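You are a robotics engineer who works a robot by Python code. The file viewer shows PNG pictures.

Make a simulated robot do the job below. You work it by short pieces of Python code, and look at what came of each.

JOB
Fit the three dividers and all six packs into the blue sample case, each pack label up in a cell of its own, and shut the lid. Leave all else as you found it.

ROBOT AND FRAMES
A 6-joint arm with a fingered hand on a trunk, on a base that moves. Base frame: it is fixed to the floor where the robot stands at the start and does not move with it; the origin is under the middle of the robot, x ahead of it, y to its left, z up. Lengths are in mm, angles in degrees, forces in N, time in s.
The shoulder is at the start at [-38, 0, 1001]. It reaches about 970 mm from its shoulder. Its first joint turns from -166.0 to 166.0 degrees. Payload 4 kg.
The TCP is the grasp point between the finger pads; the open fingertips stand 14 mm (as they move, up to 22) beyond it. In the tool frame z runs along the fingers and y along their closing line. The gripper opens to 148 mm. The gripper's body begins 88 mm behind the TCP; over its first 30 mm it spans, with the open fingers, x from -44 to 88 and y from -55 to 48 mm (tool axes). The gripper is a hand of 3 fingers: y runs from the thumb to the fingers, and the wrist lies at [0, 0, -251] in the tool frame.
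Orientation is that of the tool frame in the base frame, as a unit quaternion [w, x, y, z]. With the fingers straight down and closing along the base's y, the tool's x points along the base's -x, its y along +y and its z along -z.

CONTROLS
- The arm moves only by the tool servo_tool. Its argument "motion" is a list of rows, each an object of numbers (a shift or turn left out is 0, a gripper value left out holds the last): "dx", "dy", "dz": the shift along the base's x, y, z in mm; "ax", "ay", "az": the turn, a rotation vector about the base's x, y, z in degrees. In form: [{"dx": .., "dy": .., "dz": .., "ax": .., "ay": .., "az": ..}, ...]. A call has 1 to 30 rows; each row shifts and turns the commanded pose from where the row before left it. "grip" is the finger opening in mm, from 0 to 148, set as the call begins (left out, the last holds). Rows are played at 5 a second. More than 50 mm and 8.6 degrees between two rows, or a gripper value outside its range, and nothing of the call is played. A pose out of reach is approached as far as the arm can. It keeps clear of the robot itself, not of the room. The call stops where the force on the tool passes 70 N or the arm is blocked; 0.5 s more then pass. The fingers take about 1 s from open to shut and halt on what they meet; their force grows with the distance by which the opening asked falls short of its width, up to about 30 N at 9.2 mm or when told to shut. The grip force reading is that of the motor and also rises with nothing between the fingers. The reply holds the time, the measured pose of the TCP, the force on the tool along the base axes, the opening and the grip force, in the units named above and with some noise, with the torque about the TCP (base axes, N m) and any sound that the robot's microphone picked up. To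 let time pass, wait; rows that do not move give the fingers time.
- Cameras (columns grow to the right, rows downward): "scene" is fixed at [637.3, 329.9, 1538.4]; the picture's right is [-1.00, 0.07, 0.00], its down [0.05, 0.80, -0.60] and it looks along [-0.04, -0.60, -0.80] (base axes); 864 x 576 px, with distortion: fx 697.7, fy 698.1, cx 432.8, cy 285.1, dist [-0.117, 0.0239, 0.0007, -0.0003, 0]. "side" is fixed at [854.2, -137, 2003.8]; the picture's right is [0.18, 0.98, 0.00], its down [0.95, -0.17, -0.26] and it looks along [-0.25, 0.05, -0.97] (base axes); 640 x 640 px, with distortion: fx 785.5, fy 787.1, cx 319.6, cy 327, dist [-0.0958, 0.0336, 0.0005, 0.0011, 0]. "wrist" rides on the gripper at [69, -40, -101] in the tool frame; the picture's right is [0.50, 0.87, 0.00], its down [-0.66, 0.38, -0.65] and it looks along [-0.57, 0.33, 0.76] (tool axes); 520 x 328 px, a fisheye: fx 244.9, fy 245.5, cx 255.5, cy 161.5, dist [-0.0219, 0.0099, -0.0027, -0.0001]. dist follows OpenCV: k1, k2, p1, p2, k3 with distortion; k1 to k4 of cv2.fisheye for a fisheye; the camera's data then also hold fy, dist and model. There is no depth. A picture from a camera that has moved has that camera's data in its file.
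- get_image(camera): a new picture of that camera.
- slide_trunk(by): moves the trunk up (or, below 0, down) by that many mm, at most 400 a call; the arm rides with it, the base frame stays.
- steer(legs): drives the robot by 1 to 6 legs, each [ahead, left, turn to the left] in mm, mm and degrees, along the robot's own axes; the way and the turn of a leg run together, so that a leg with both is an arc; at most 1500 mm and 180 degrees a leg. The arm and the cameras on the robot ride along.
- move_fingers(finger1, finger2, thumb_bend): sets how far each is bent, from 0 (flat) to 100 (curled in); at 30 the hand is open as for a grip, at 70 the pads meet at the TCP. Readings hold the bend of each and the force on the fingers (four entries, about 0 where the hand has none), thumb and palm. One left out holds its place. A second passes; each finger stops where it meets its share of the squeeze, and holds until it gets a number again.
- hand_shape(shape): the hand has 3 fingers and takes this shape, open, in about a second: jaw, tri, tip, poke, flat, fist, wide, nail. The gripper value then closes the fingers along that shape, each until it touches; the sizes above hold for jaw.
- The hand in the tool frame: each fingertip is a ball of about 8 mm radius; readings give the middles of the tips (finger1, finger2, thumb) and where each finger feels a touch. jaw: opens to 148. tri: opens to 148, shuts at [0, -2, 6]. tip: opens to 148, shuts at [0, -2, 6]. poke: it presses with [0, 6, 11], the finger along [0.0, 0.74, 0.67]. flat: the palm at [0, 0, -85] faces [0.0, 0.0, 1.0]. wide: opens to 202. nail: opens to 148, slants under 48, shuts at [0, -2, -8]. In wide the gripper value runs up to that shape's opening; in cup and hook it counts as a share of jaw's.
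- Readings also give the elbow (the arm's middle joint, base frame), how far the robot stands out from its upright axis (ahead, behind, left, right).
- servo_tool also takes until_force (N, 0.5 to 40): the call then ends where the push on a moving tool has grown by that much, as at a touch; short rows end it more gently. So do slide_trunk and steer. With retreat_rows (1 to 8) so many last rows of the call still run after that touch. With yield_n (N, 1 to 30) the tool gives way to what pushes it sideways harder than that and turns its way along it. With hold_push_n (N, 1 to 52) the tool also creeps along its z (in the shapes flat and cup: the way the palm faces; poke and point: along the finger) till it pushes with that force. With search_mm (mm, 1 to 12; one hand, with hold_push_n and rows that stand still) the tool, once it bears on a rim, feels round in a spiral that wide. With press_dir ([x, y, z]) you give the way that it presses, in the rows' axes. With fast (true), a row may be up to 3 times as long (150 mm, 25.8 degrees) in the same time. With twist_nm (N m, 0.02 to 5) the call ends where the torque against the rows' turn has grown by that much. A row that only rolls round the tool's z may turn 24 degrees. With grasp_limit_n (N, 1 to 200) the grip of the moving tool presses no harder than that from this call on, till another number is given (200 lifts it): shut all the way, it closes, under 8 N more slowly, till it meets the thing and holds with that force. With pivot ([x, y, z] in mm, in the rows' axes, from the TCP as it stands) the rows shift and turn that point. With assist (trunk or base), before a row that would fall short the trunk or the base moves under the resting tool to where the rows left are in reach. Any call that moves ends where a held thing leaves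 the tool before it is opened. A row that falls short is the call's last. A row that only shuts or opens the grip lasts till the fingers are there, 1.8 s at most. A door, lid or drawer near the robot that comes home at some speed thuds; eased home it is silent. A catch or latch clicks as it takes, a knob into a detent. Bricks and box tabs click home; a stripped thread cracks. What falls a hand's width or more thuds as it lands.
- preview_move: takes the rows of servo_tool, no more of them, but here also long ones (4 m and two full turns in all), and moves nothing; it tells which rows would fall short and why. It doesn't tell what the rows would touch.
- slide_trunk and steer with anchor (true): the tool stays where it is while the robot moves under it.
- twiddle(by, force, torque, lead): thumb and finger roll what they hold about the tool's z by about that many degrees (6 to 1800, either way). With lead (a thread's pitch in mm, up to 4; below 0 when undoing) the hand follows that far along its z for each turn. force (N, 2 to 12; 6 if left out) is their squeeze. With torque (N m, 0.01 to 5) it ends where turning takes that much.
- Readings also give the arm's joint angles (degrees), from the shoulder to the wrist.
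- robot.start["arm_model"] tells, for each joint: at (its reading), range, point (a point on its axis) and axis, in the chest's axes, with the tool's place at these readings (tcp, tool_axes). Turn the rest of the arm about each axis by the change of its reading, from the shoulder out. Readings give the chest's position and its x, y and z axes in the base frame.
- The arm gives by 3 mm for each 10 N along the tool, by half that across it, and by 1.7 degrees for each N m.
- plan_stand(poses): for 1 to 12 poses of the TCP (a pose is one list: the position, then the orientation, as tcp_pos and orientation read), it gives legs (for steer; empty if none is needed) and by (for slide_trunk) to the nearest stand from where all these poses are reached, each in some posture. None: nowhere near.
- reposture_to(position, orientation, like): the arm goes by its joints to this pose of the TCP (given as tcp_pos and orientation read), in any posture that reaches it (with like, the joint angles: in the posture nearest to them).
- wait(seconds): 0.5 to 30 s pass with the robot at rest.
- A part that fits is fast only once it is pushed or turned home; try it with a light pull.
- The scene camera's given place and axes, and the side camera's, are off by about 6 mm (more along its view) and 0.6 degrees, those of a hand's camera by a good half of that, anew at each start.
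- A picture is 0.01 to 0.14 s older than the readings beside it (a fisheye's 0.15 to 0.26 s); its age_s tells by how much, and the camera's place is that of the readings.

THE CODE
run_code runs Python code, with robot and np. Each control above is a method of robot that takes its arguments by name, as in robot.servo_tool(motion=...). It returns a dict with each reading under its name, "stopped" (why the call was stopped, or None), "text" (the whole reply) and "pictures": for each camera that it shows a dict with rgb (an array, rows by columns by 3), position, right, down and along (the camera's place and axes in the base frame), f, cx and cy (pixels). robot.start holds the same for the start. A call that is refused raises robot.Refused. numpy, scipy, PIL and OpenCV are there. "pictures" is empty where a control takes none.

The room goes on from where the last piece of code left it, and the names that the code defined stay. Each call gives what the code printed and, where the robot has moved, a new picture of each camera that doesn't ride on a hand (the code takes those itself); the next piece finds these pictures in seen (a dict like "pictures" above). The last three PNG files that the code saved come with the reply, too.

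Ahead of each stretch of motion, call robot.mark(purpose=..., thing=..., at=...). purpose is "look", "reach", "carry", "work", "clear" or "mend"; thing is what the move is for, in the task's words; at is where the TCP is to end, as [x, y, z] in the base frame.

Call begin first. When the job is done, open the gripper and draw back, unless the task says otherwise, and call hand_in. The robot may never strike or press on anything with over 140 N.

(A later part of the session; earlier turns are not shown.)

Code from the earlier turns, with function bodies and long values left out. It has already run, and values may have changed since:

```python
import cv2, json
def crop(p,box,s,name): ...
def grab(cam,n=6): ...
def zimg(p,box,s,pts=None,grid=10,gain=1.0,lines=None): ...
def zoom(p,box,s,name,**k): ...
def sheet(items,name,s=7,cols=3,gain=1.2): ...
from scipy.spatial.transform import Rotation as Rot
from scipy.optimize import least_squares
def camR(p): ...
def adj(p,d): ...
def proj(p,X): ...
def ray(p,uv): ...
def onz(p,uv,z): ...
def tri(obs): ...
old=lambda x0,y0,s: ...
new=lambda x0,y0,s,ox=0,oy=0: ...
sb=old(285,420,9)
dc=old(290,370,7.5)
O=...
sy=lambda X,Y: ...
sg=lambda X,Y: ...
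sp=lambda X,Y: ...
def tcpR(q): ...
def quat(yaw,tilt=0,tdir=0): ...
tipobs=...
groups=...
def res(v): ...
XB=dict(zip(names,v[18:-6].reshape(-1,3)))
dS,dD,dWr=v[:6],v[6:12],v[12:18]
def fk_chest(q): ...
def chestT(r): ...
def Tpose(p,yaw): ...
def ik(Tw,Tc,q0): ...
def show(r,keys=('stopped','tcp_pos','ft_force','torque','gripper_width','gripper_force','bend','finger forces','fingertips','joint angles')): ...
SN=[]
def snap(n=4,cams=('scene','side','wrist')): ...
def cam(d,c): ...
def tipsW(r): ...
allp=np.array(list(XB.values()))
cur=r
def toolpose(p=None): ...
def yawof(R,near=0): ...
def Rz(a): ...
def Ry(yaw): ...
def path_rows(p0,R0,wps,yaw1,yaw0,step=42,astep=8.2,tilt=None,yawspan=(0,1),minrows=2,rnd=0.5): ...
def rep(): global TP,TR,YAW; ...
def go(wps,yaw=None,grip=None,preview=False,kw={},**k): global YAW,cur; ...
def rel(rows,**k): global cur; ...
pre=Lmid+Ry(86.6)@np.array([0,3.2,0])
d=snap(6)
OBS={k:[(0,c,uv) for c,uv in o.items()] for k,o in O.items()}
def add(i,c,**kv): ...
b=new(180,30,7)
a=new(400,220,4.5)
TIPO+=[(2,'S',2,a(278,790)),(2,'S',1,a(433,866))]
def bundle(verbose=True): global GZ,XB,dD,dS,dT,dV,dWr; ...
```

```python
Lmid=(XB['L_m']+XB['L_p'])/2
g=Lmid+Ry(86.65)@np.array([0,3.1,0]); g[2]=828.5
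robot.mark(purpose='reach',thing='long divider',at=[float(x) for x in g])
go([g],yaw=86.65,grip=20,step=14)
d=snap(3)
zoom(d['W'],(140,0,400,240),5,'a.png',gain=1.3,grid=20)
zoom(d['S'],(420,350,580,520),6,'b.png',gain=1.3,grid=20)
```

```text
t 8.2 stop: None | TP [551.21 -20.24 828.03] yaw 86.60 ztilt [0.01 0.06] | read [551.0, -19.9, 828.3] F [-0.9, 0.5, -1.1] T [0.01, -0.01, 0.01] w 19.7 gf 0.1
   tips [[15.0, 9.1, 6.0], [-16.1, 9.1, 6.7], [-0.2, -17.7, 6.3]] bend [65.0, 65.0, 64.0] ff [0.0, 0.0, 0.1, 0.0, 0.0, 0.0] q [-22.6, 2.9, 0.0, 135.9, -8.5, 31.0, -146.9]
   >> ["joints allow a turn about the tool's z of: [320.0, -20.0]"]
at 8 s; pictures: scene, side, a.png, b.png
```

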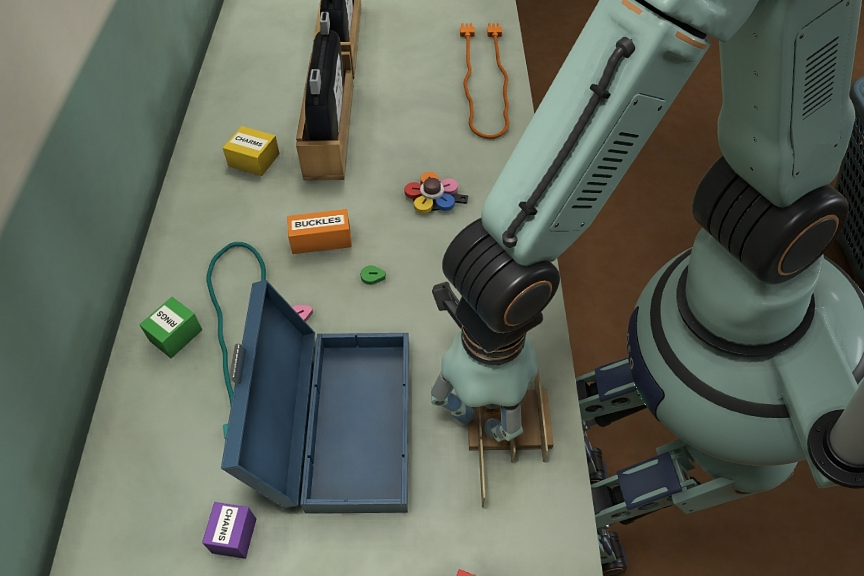

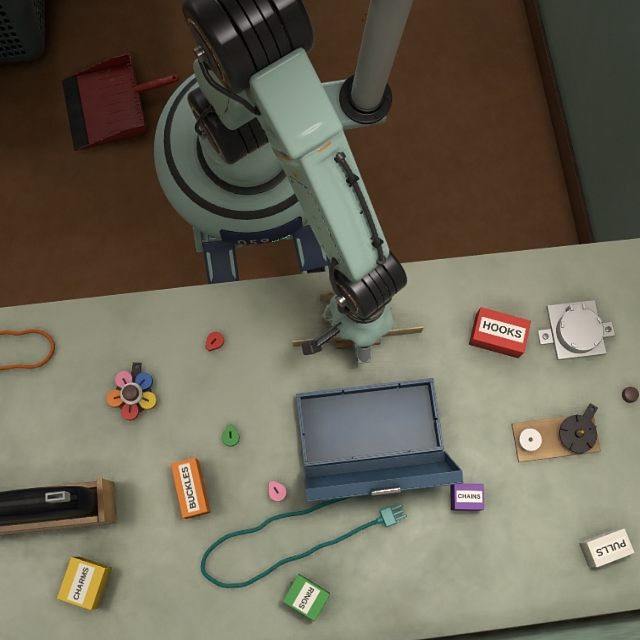

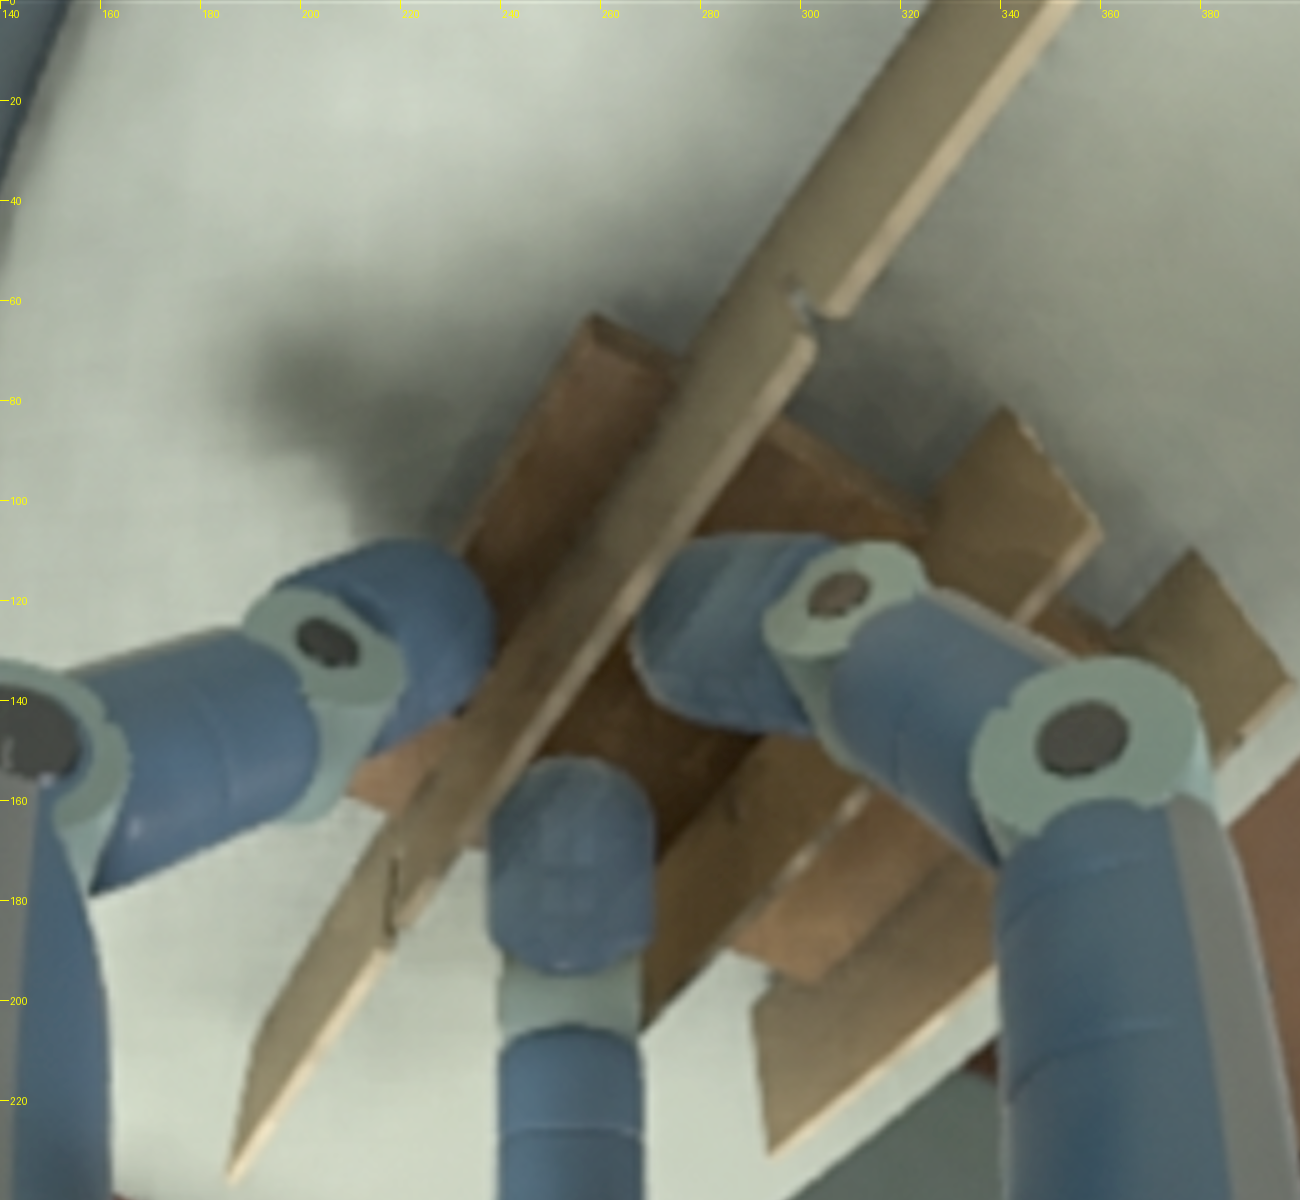

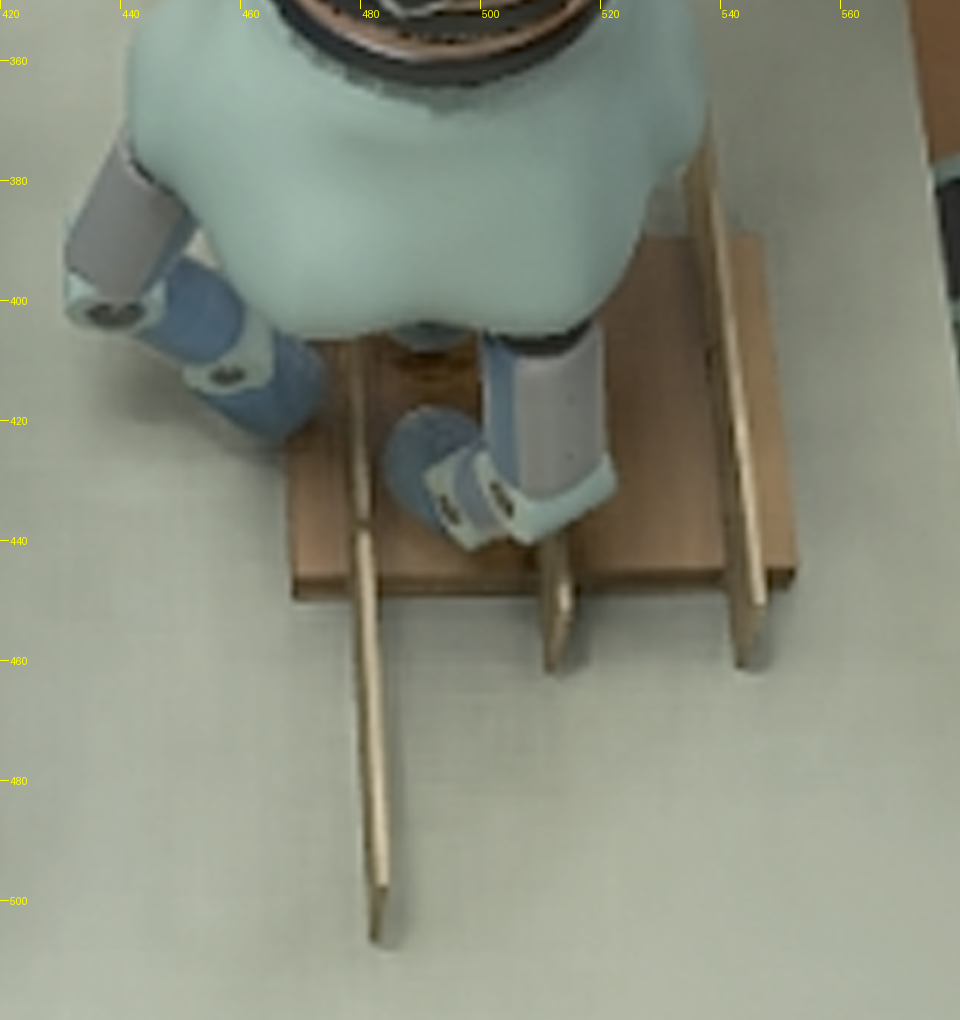

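```python
rel([[0.6,0,0],[0,0,0],[0,0,0],[0,0,0]],grip=0)
d=snap(3)
zoom(d['W'],(140,0,400,240),5,'a.png',gain=1.3,grid=20)
zoom(d['S'],(420,350,580,520),6,'b.png',gain=1.3,grid=20)
```

```text
t 10.0 stop: None | TP [553.27 -19.71 827.23] yaw 86.60 ztilt [0.1  0.02] | read [552.0, -19.0, 827.5] F [1.85, -0.35, -0.09] T [-0.01, -0.02, -0.02] w 2.4 gf 29.6
   tips [[4.5, 2.5, 4.7], [-5.0, 3.4, 5.5], [0.2, -8.2, 5.0]] bend [71.0, 71.0, 69.0] ff [0.1, 0.0, 0.0, 0.1, 30.0, 0.0] q [-22.5, 3.0, 0.0, 135.7, -8.5, 30.9, -146.9]
   >> ['touch: [-, -, [-0.5, -3.9, 5.0]]', "joints allow a turn about the tool's z of: [320.0, -20.0]"]
at 10 s; pictures: scene, side, a.png, b.png
```

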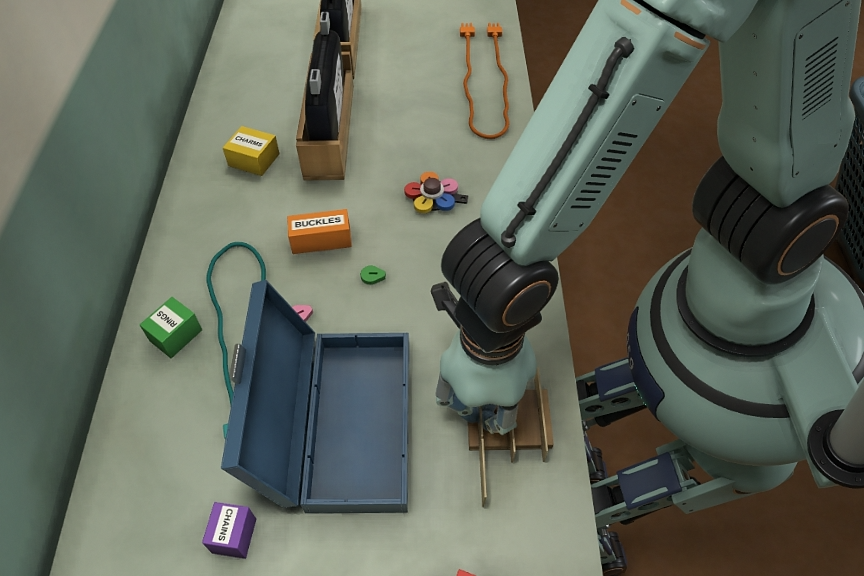

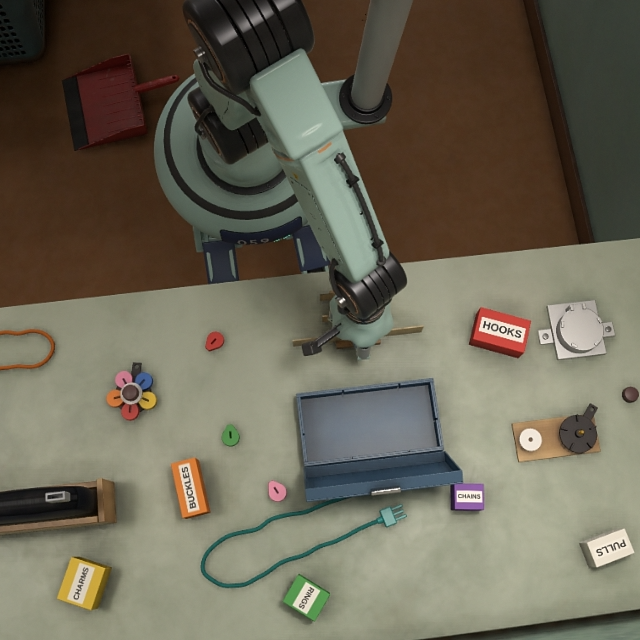

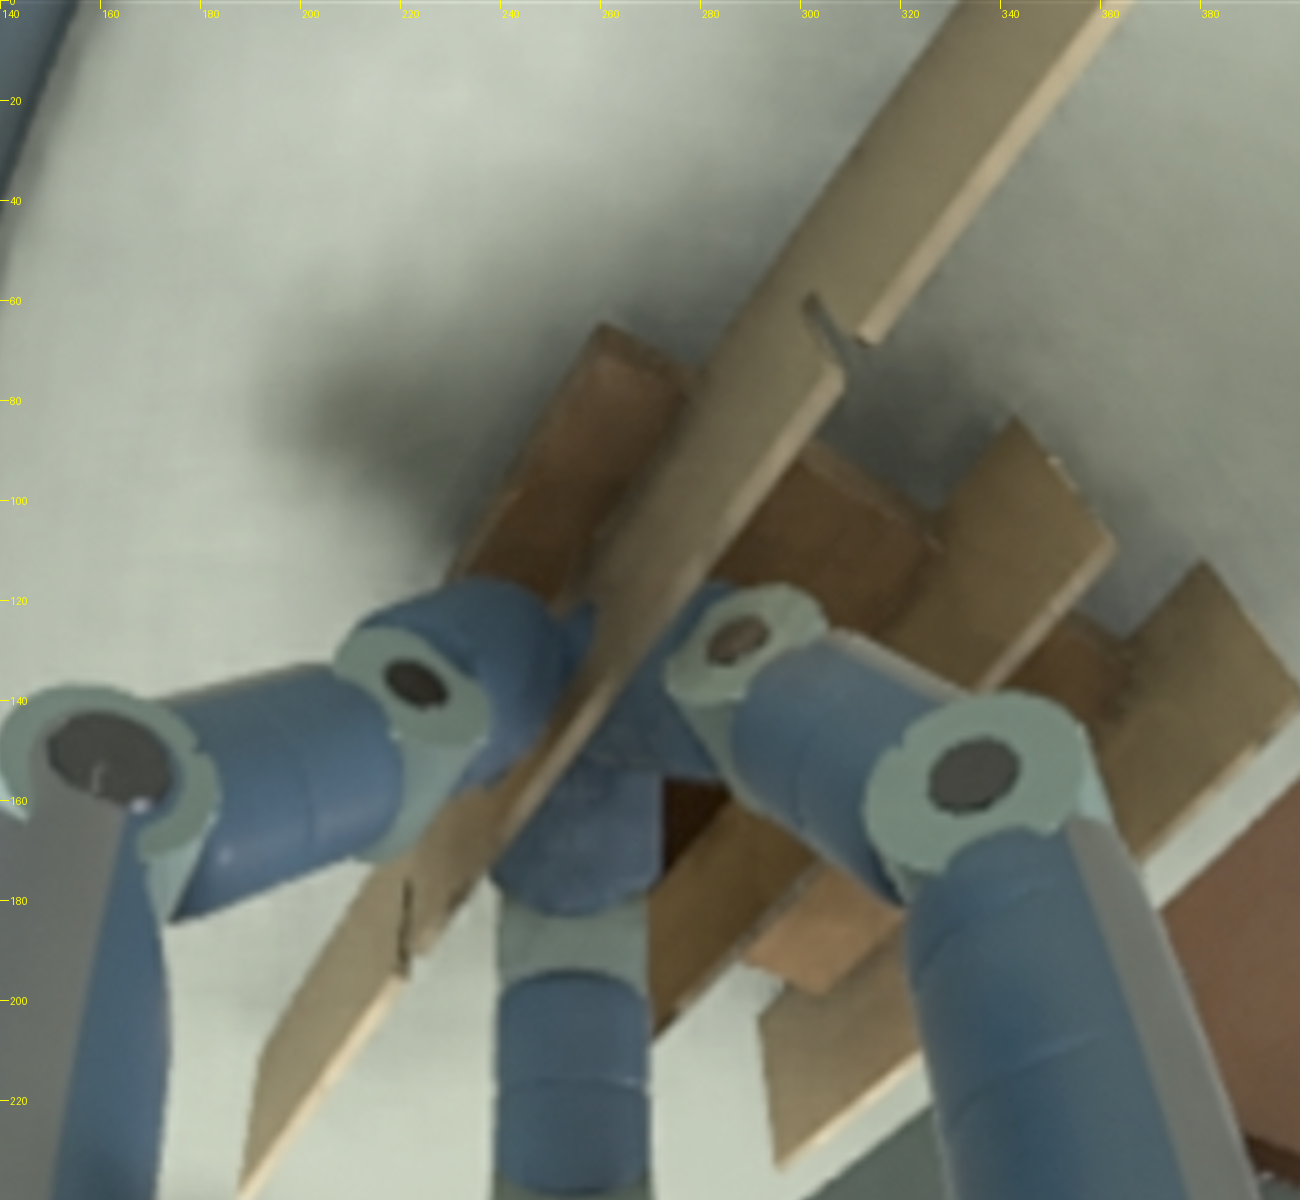

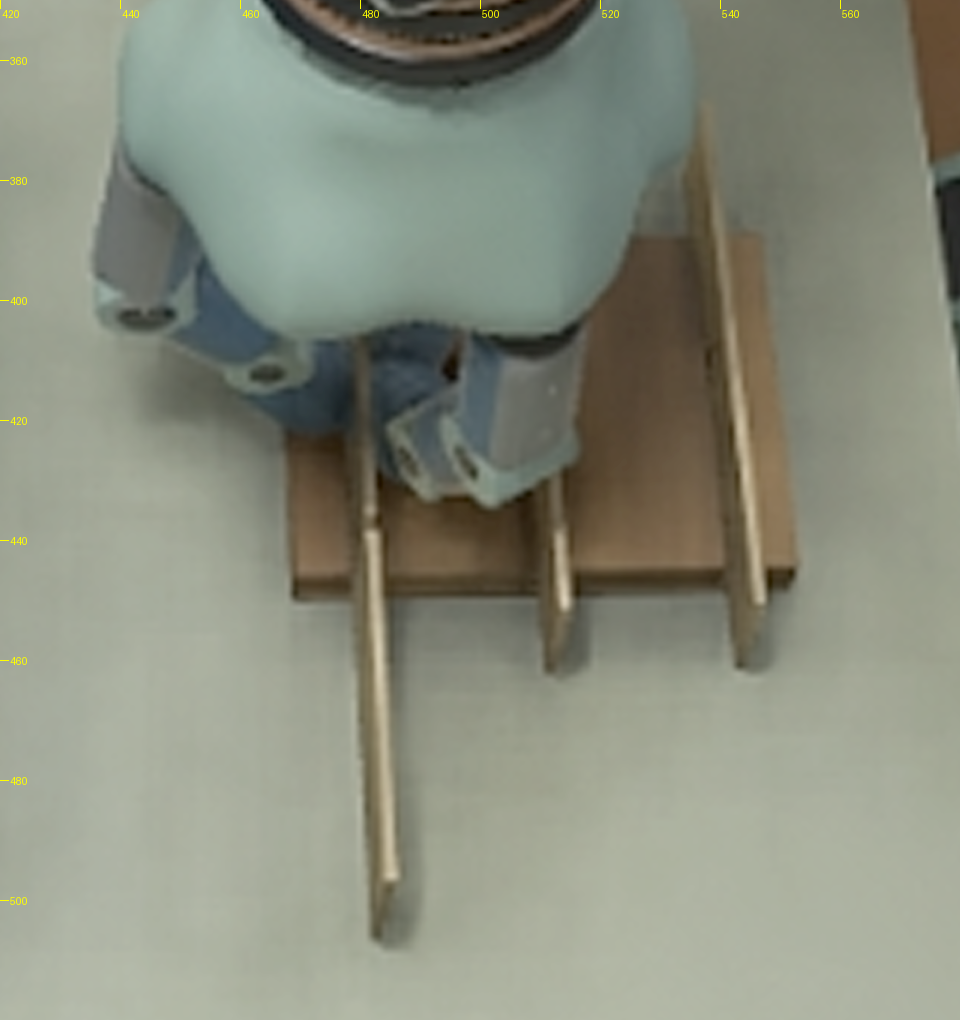

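```python
robot.mark(purpose='carry',thing='long divider',at=[553,-20,872])
rel([[0,0,4],[0,0,8],[0,0,13],[0,0,13],[0,0,7]])
d=snap(4)
zoom(d['W'],(140,0,400,260),5,'a.png',gain=1.3,grid=20)
zoom(d['S'],(420,350,580,520),6,'b.png',gain=1.3,grid=20)
zoom(d['D'],(280,290,440,370),8,'c.png',gain=1.3,grid=20)
```

```text
t 11.4 stop: None | TP [551.89 -20.11 872.92] yaw 86.58 ztilt [-0.01  0.12] | read [551.7, -20.9, 873.6] F [0.3, 0.3, -0.3] T [0.0, 0.0, 0.01] w 2.4 gf 29.8
   tips [[4.5, 2.5, 4.7], [-5.0, 3.4, 5.5], [0.2, -8.2, 5.0]] bend [71.0, 71.0, 69.0] ff [0.0, 0.0, 0.0, 0.1, 28.6, 0.0] q [-23.2, -3.2, 0.0, 133.5, -7.1, 39.3, -148.1]
   >> ['touch: [-, -, [-0.4, -3.7, 5.3]]', "joints allow a turn about the tool's z of: [320.0, -20.0]"]
at 11 s; pictures: scene, side, a.png, b.png, c.png
```

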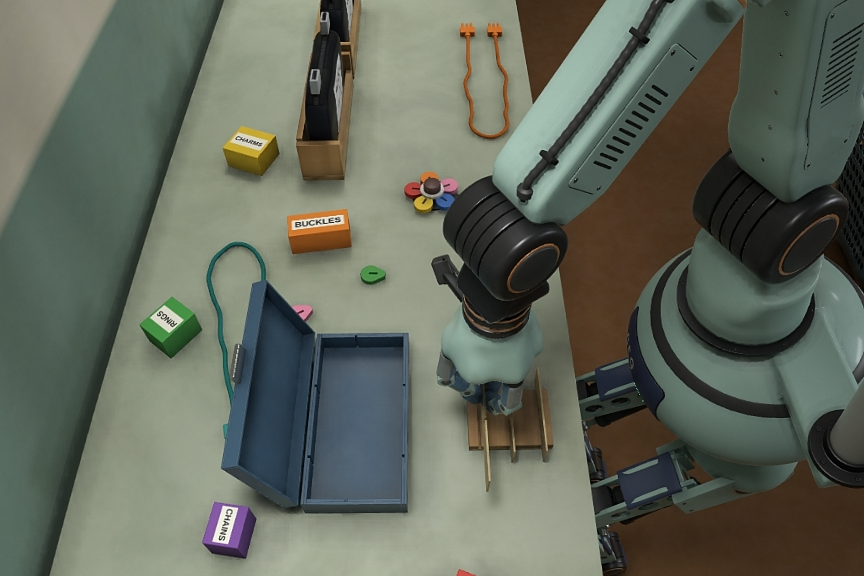

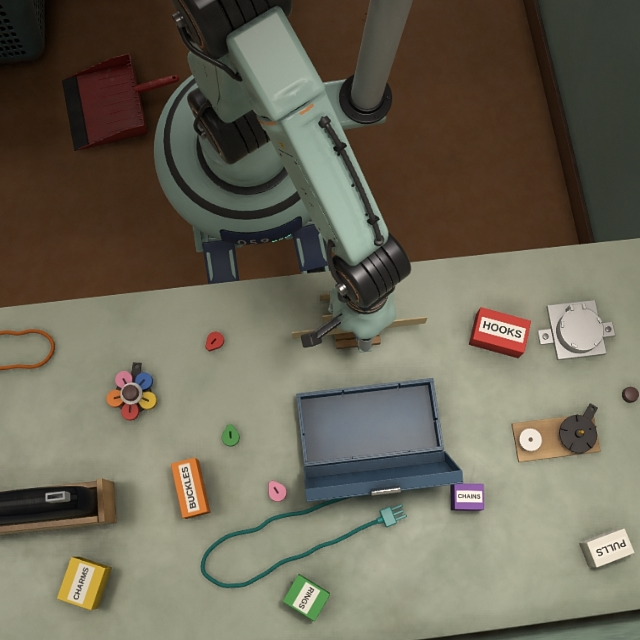

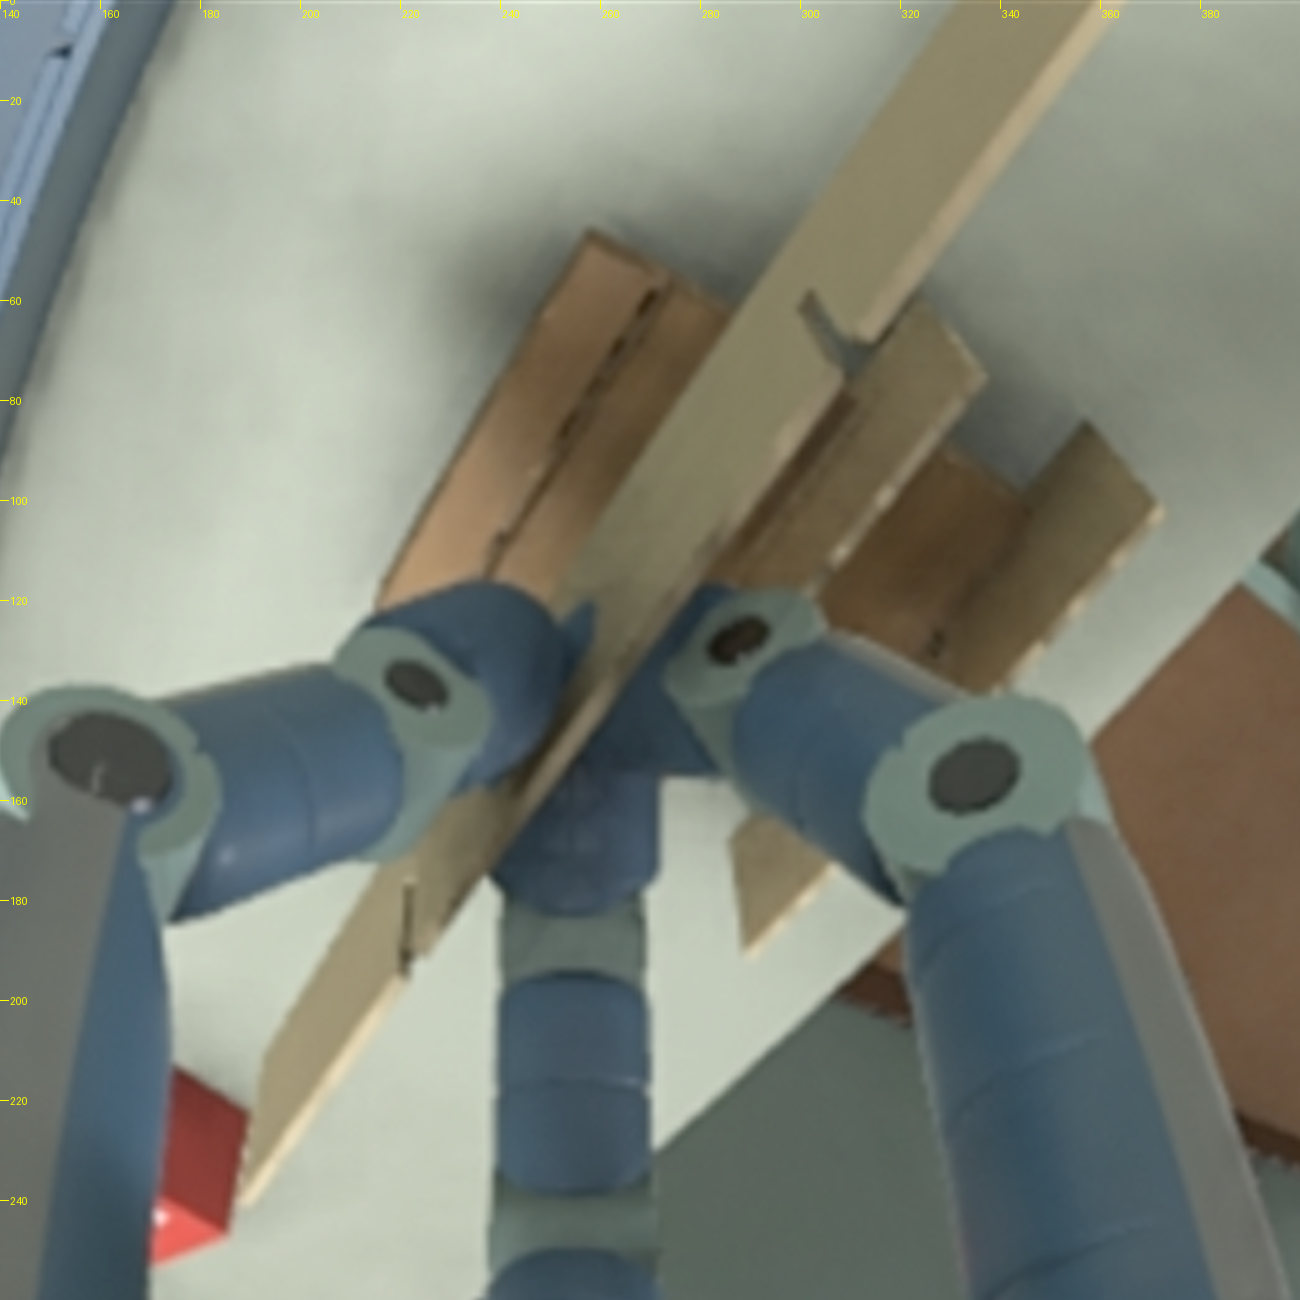

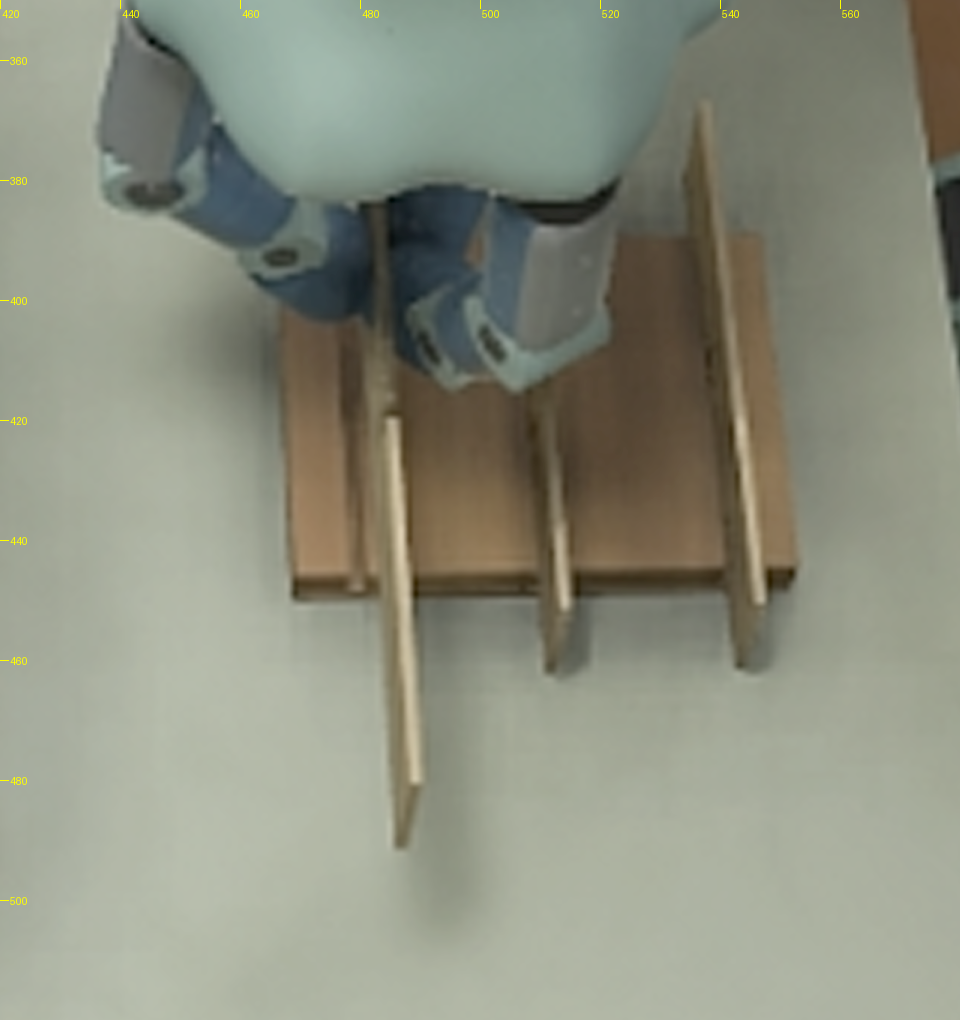

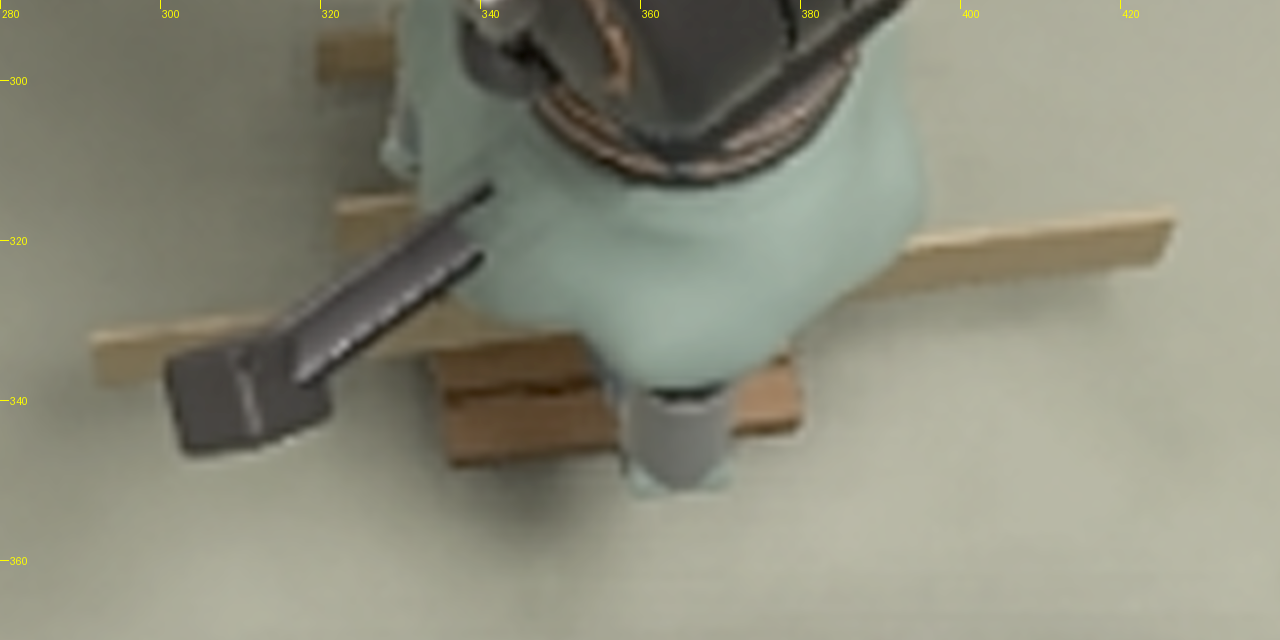

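```python
from scipy.ndimage import map_coordinates, gaussian_filter1d
def edge_meas(c,A,B,ts,hw=3.0,pol=0,wts=None,minr=4,along=1.0):
    """sub-pixel edge near the projected 3D line A-B; colour gradient magnitude (or signed luminance with pol)"""
    img=c['rgb'].astype(float); out=[]
    for t in ts:
        X=A+(B-A)*t; uv=proj(c,[X,X+(B-A)*1e-3]); tg=uv[1]-uv[0]; tg/=np.linalg.norm(tg); n=np.array([-tg[1],tg[0]]); uv=uv[0]
        if not(4<uv[0]<img.shape[1]-5 and 2<uv[1]<img.shape[0]-3): continue
        s=np.arange(-hw-1.5,hw+1.51,0.1); prof=0
        for o in (-along,0,along):
            q=uv+np.outer(s,n)+o*tg
            prof=prof+np.stack([map_coordinates(img[...,k],[q[:,1],q[:,0]],order=3,mode='nearest') if False else cv2.remap(img[...,k].astype(np.float32),q[None,:,0].astype(np.float32),q[None,:,1].astype(np.float32),cv2.INTER_CUBIC)[0] for k in range(3)],1)/3
        g=gaussian_filter1d(prof,5,axis=0,order=1)*10
        if wts is not None: m=g@np.array(wts); m=m*pol if pol else abs(m)
        else: m=g.mean(1)*pol if pol else np.linalg.norm(g,axis=1)
        ok=np.abs(s)<=hw; m2=np.where(ok,m,-1e9); i=m2.argmax()
        if m[i]<minr or not(ok[i-1] and ok[i+1]): continue
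        o=0.5*(m[i-1]-m[i+1])/(m[i-1]-2*m[i]+m[i+1]); out.append(uv+n*(s[i]+0.1*o))
    return out
def fitpose(R,t,ptm,lnm,prior=None):
    """ptm: (cam,uv,P,sig); lnm: (cam,uv,A,B,sig)"""
    rays=[ray(m[0],m[1]) for m in lnm]
    def f(v):
        Rr=R@Rot.from_rotvec(np.radians(v[3:])).as_matrix(); tt=t+R@v[:3]; r=[]
        for c,uv,Pm,sg in ptm: r+=list((proj(c,tt+Rr@np.array(Pm,float))[0]-uv)/sg)
        for (c,uv,A,B,sg),dr_ in zip(lnm,rays):
            n=np.cross(tt+Rr@A-c['position'],tt+Rr@B-c['position']); r.append(n@dr_/np.linalg.norm(n)*c['f']/sg)
        if prior is not None: r+=list(v/np.array(prior))
        return np.array(r)
    s=least_squares(f,np.zeros(6),loss='soft_l1'); v=s.x
    sd=np.sqrt(np.diag(np.linalg.pinv(s.jac.T@s.jac)))
    return R@Rot.from_rotvec(np.radians(v[3:])).as_matrix(),t+R@v[:3],s.fun,sd
d=SN[-1]; cW,cS,cD=cam(d,'W'),cam(d,'S'),cam(d,'D'); P_,R_=toolpose(d['W'])
# divider frame: x from its former -y end to its former +y end, z up, origin at the middle of the bottom edge
LL,HH,TH=102.0,29.1,1.25
Rd=Rz(86.65); td=np.array([552.5,-20,848.7])
a=new(140,0,5); b=new(420,350,6); c_=new(280,290,8)
ptm=[(cW,a(245,1203),(LL,0,HH),.7),(cW,a(264,1051),(LL,-TH,0),.7),(cW,a(857,354),(-52,0,HH),1),(cW,a(411,966),(34.6,0,HH),1),
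 (cS,b(417,784),(LL,0,HH),.4),(cS,b(401,848),(LL,0,0),.4),(cS,b(391,412),(34.6,0,HH),.4),
 (cD,c_(1175,213),(LL,0,HH),.5),(cD,c_(1157,263),(LL,-TH,0),.5),(cD,c_(89,338),(-LL,0,HH),.5),(cD,c_(96,387),(-LL,-TH,0),.5)]
Rd,td,e,sd=fitpose(Rd,td,ptm,[]); print(e.round(1))
def edges(c,R,t,spec):
    L=[]
    for A,B,ts,k in spec:
        A=np.array(A,float);B=np.array(B,float)
        L+=[(c,uv,A,B,0.5) for uv in edge_meas(c,t+R@A,t+R@B,ts,**k)]
    return L
def boxlines(c,R,t,x0,x1,y0,y1,z0,z1):
    Ls=[];V=lambda *a:t+R@np.array(a)
    for y in(y0,y1):
        for z in(z0,z1): Ls.append((V(x0,y,z),V(x1,y,z)))
    for x in(x0,x1):
        for z in(z0,z1): Ls.append((V(x,y0,z),V(x,y1,z)))
        for y in(y0,y1): Ls.append((V(x,y,z0),V(x,y,z1)))
    return [proj(c,np.linspace(A,B,14)) for A,B in Ls]
tsL=np.r_[np.linspace(.07,.2,7),np.linspace(.75,.97,7)]
ln=edges(cW,Rd,td,[((-LL,-TH,0),(LL,-TH,0),tsL,dict(hw=2)),((-LL,TH,HH),(LL,TH,HH),tsL,dict(hw=1.5)),((-LL,-TH,HH),(LL,-TH,HH),tsL,dict(hw=1.5))])
Rd,td,e,sd=fitpose(Rd,td,ptm,ln); print(e.round(1),sd.round(2))
def euler(R): return Rot.from_matrix(R).as_euler('ZYX',degrees=True).round(2)
print(td.round(2),euler(Rd)); Rin=R_.T@Rd; tin=R_.T@(td-P_); print('in tool',tin.round(2),Rin.round(3))
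zoom(cW,(140,0,400,260),5,'a.png',gain=1.3,grid=20,lines=boxlines(cW,Rd,td,-LL,LL,-TH,TH,0,HH),pts=[m[1] for m in ln])
```

```text
[ 0.4 -0.5 -0.6  1.8 -3.2  0.8  0.2 -0.8 -0.4  0.1  0.3  0.4  0.8 -1.  -0.3 -0.  -0.2  0.4 -0.5 -0.1 -0.5 -0.1]
[ 0.5 -0.6 -0.7  1.6 -2.8  1.2  0.3 -0.6 -0.3  0.2  0.1  0.3  1.  -1.1 -0.3 -0.1 -0.3  0.5 -0.5 -0.5 -0.6 -0.3  0.4  0.3 -0.3 -0.   0.5 -0.6 -0.1 -0.2  0.
 -0.3  0.1  0.1 -0.1  0.   0.   0.1 -0.   0.2  0.  -0.2  0.8  0.8  0.4  0.6  0.2  0.6  0.3 -1.1 -0.3 -0.5 -0.4 -0.4 -0.4 -0.3 -0.6] [0.29 0.23 0.72 0.3  0.44 0.17]
[553.36 -19.7  848.67] [86.73 -0.29 -1.38]
in tool [-0.45 -1.45 24.26] [[-1.     0.003  0.003]
 [ 0.003  1.     0.024]
 [-0.003  0.024 -1.   ]]
at 11 s; pictures: a.png
```

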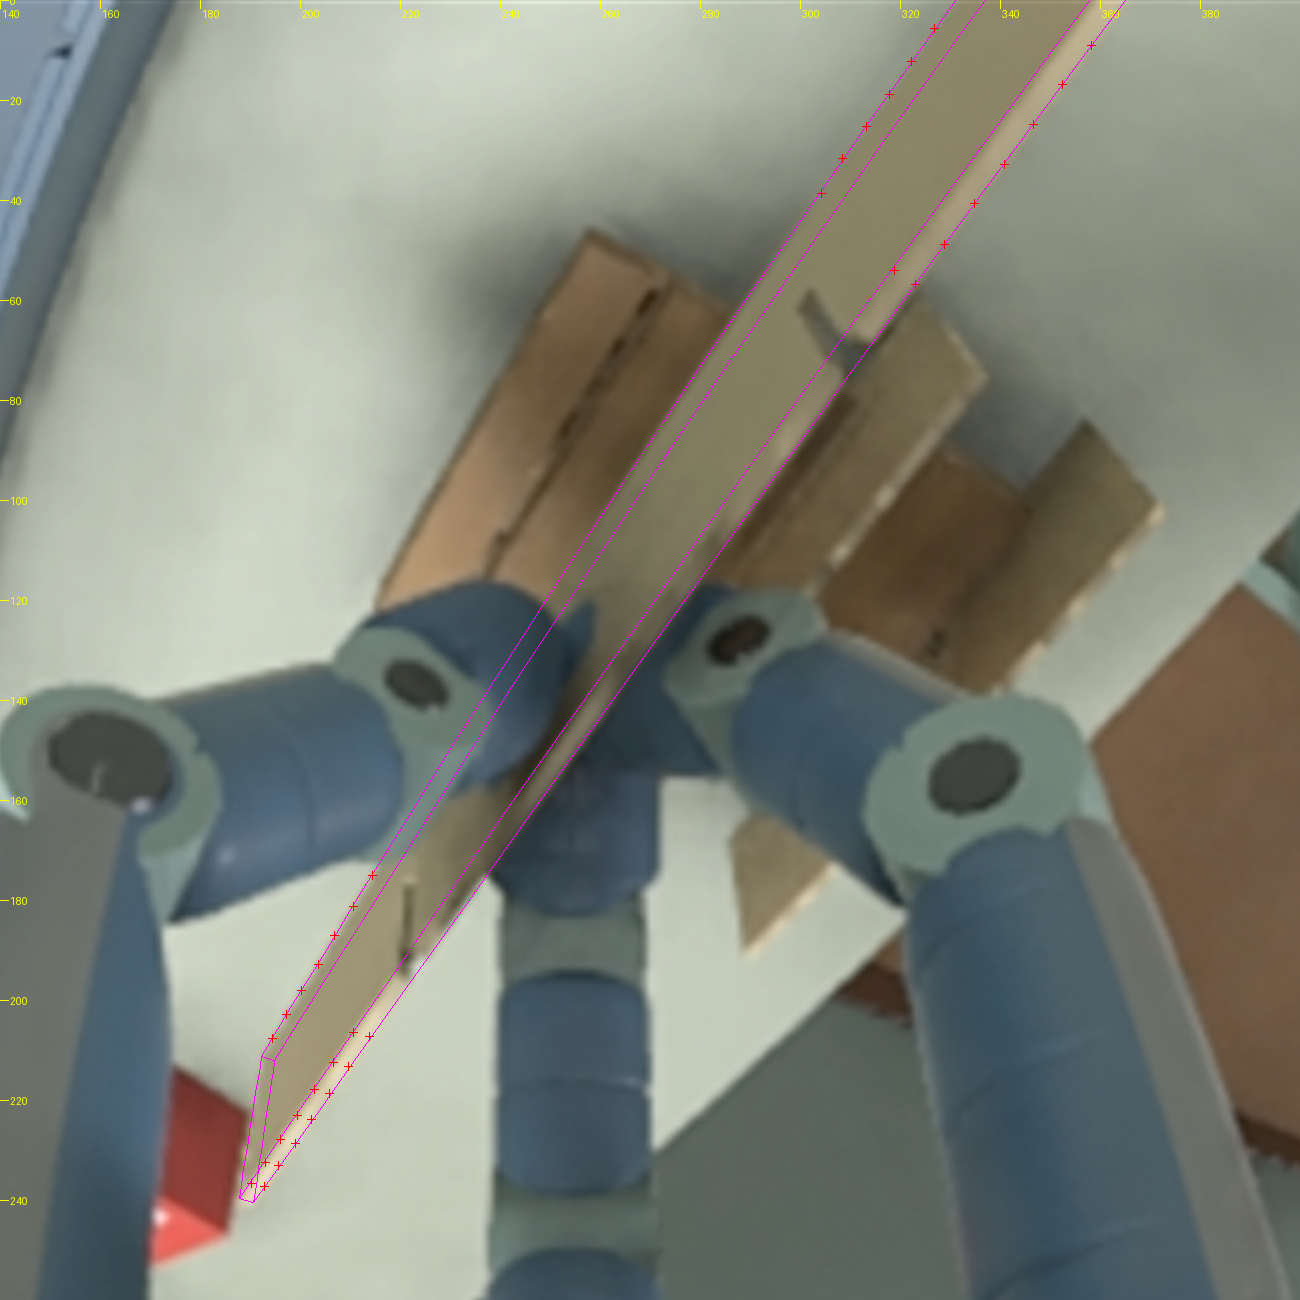

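```python
def tool_for(Rt,tt,Rin,tin,near):
    R=Rt@Rin.T; p=tt-R@tin; y=yawof(R,near); tl=np.degrees(Rot.from_matrix(R@Ry(y).T).as_rotvec()); return p,y,tl
cm=(XB['s_em']+XB['s_ep'])/2; e_=XB['s_ep']-XB['s_em']; cy=np.degrees(np.arctan2(e_[1],e_[0]))
p,y,tl=tool_for(Rz(cy-180),np.array([cm[0],cm[1],834.5]),Rin,tin,-93); print(p,y,tl)
robot.mark(purpose='carry',thing='long divider',at=[float(x) for x in p])
go([[p[0]-25,p[1],876],p],yaw=y,tilt=tl,yawspan=(0,0.92))
d=snap(6)
cW,cS,cD=cam(d,'W'),cam(d,'S'),cam(d,'D'); P_,R_=toolpose(d['W']); Rd=R_@Rin; td=P_+R_@tin; print(td,euler(Rd))
sl_=np.array([XB[k] for k in XB if k[:2] in('s_','c_')])
zoom(cW,(60,0,460,300),3.6,'a.png',gain=1.3,grid=20,pts=proj(cW,sl_))
zoom(cS,(290,380,420,520),8,'b.png',gain=1.3,pts=proj(cS,sl_))
zoom(cD,(285,370,465,480),8,'c.png',gain=1.3,pts=proj(cD,sl_))
```

```text
[698.83082384 -27.47870152 858.784974  ] -93.44246204571317 [ 0.08219683 -1.40730764 -0.00203468]
t 16.9 stop: None | TP [698.03 -29.54 860.27] yaw -93.41 ztilt [1.27 0.07] | read [699.5, -28.3, 860.4] F [0.8, 0.1, 0.2] T [0.04, 0.0, -0.02] w 2.2 gf 30.3
   tips [[4.5, 2.5, 4.7], [-4.1, 2.4, 4.4], [0.2, -8.2, 5.0]] bend [71.0, 71.0, 69.0] ff [0.0, 0.0, 0.0, 0.0, 28.3, 0.0] q [-14.6, 14.0, 0.0, 109.1, -4.2, 44.7, 20.9]
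   >> ['touch: [-, -, [0.1, -3.9, 4.9]]', "joints allow a turn about the tool's z of: [150.0, -190.0]"]
[697.09271535 -29.87669213 835.98499835] [-93.26  -0.02  -0.14]
at 17 s; pictures: scene, side, a.png, b.png, c.png
```

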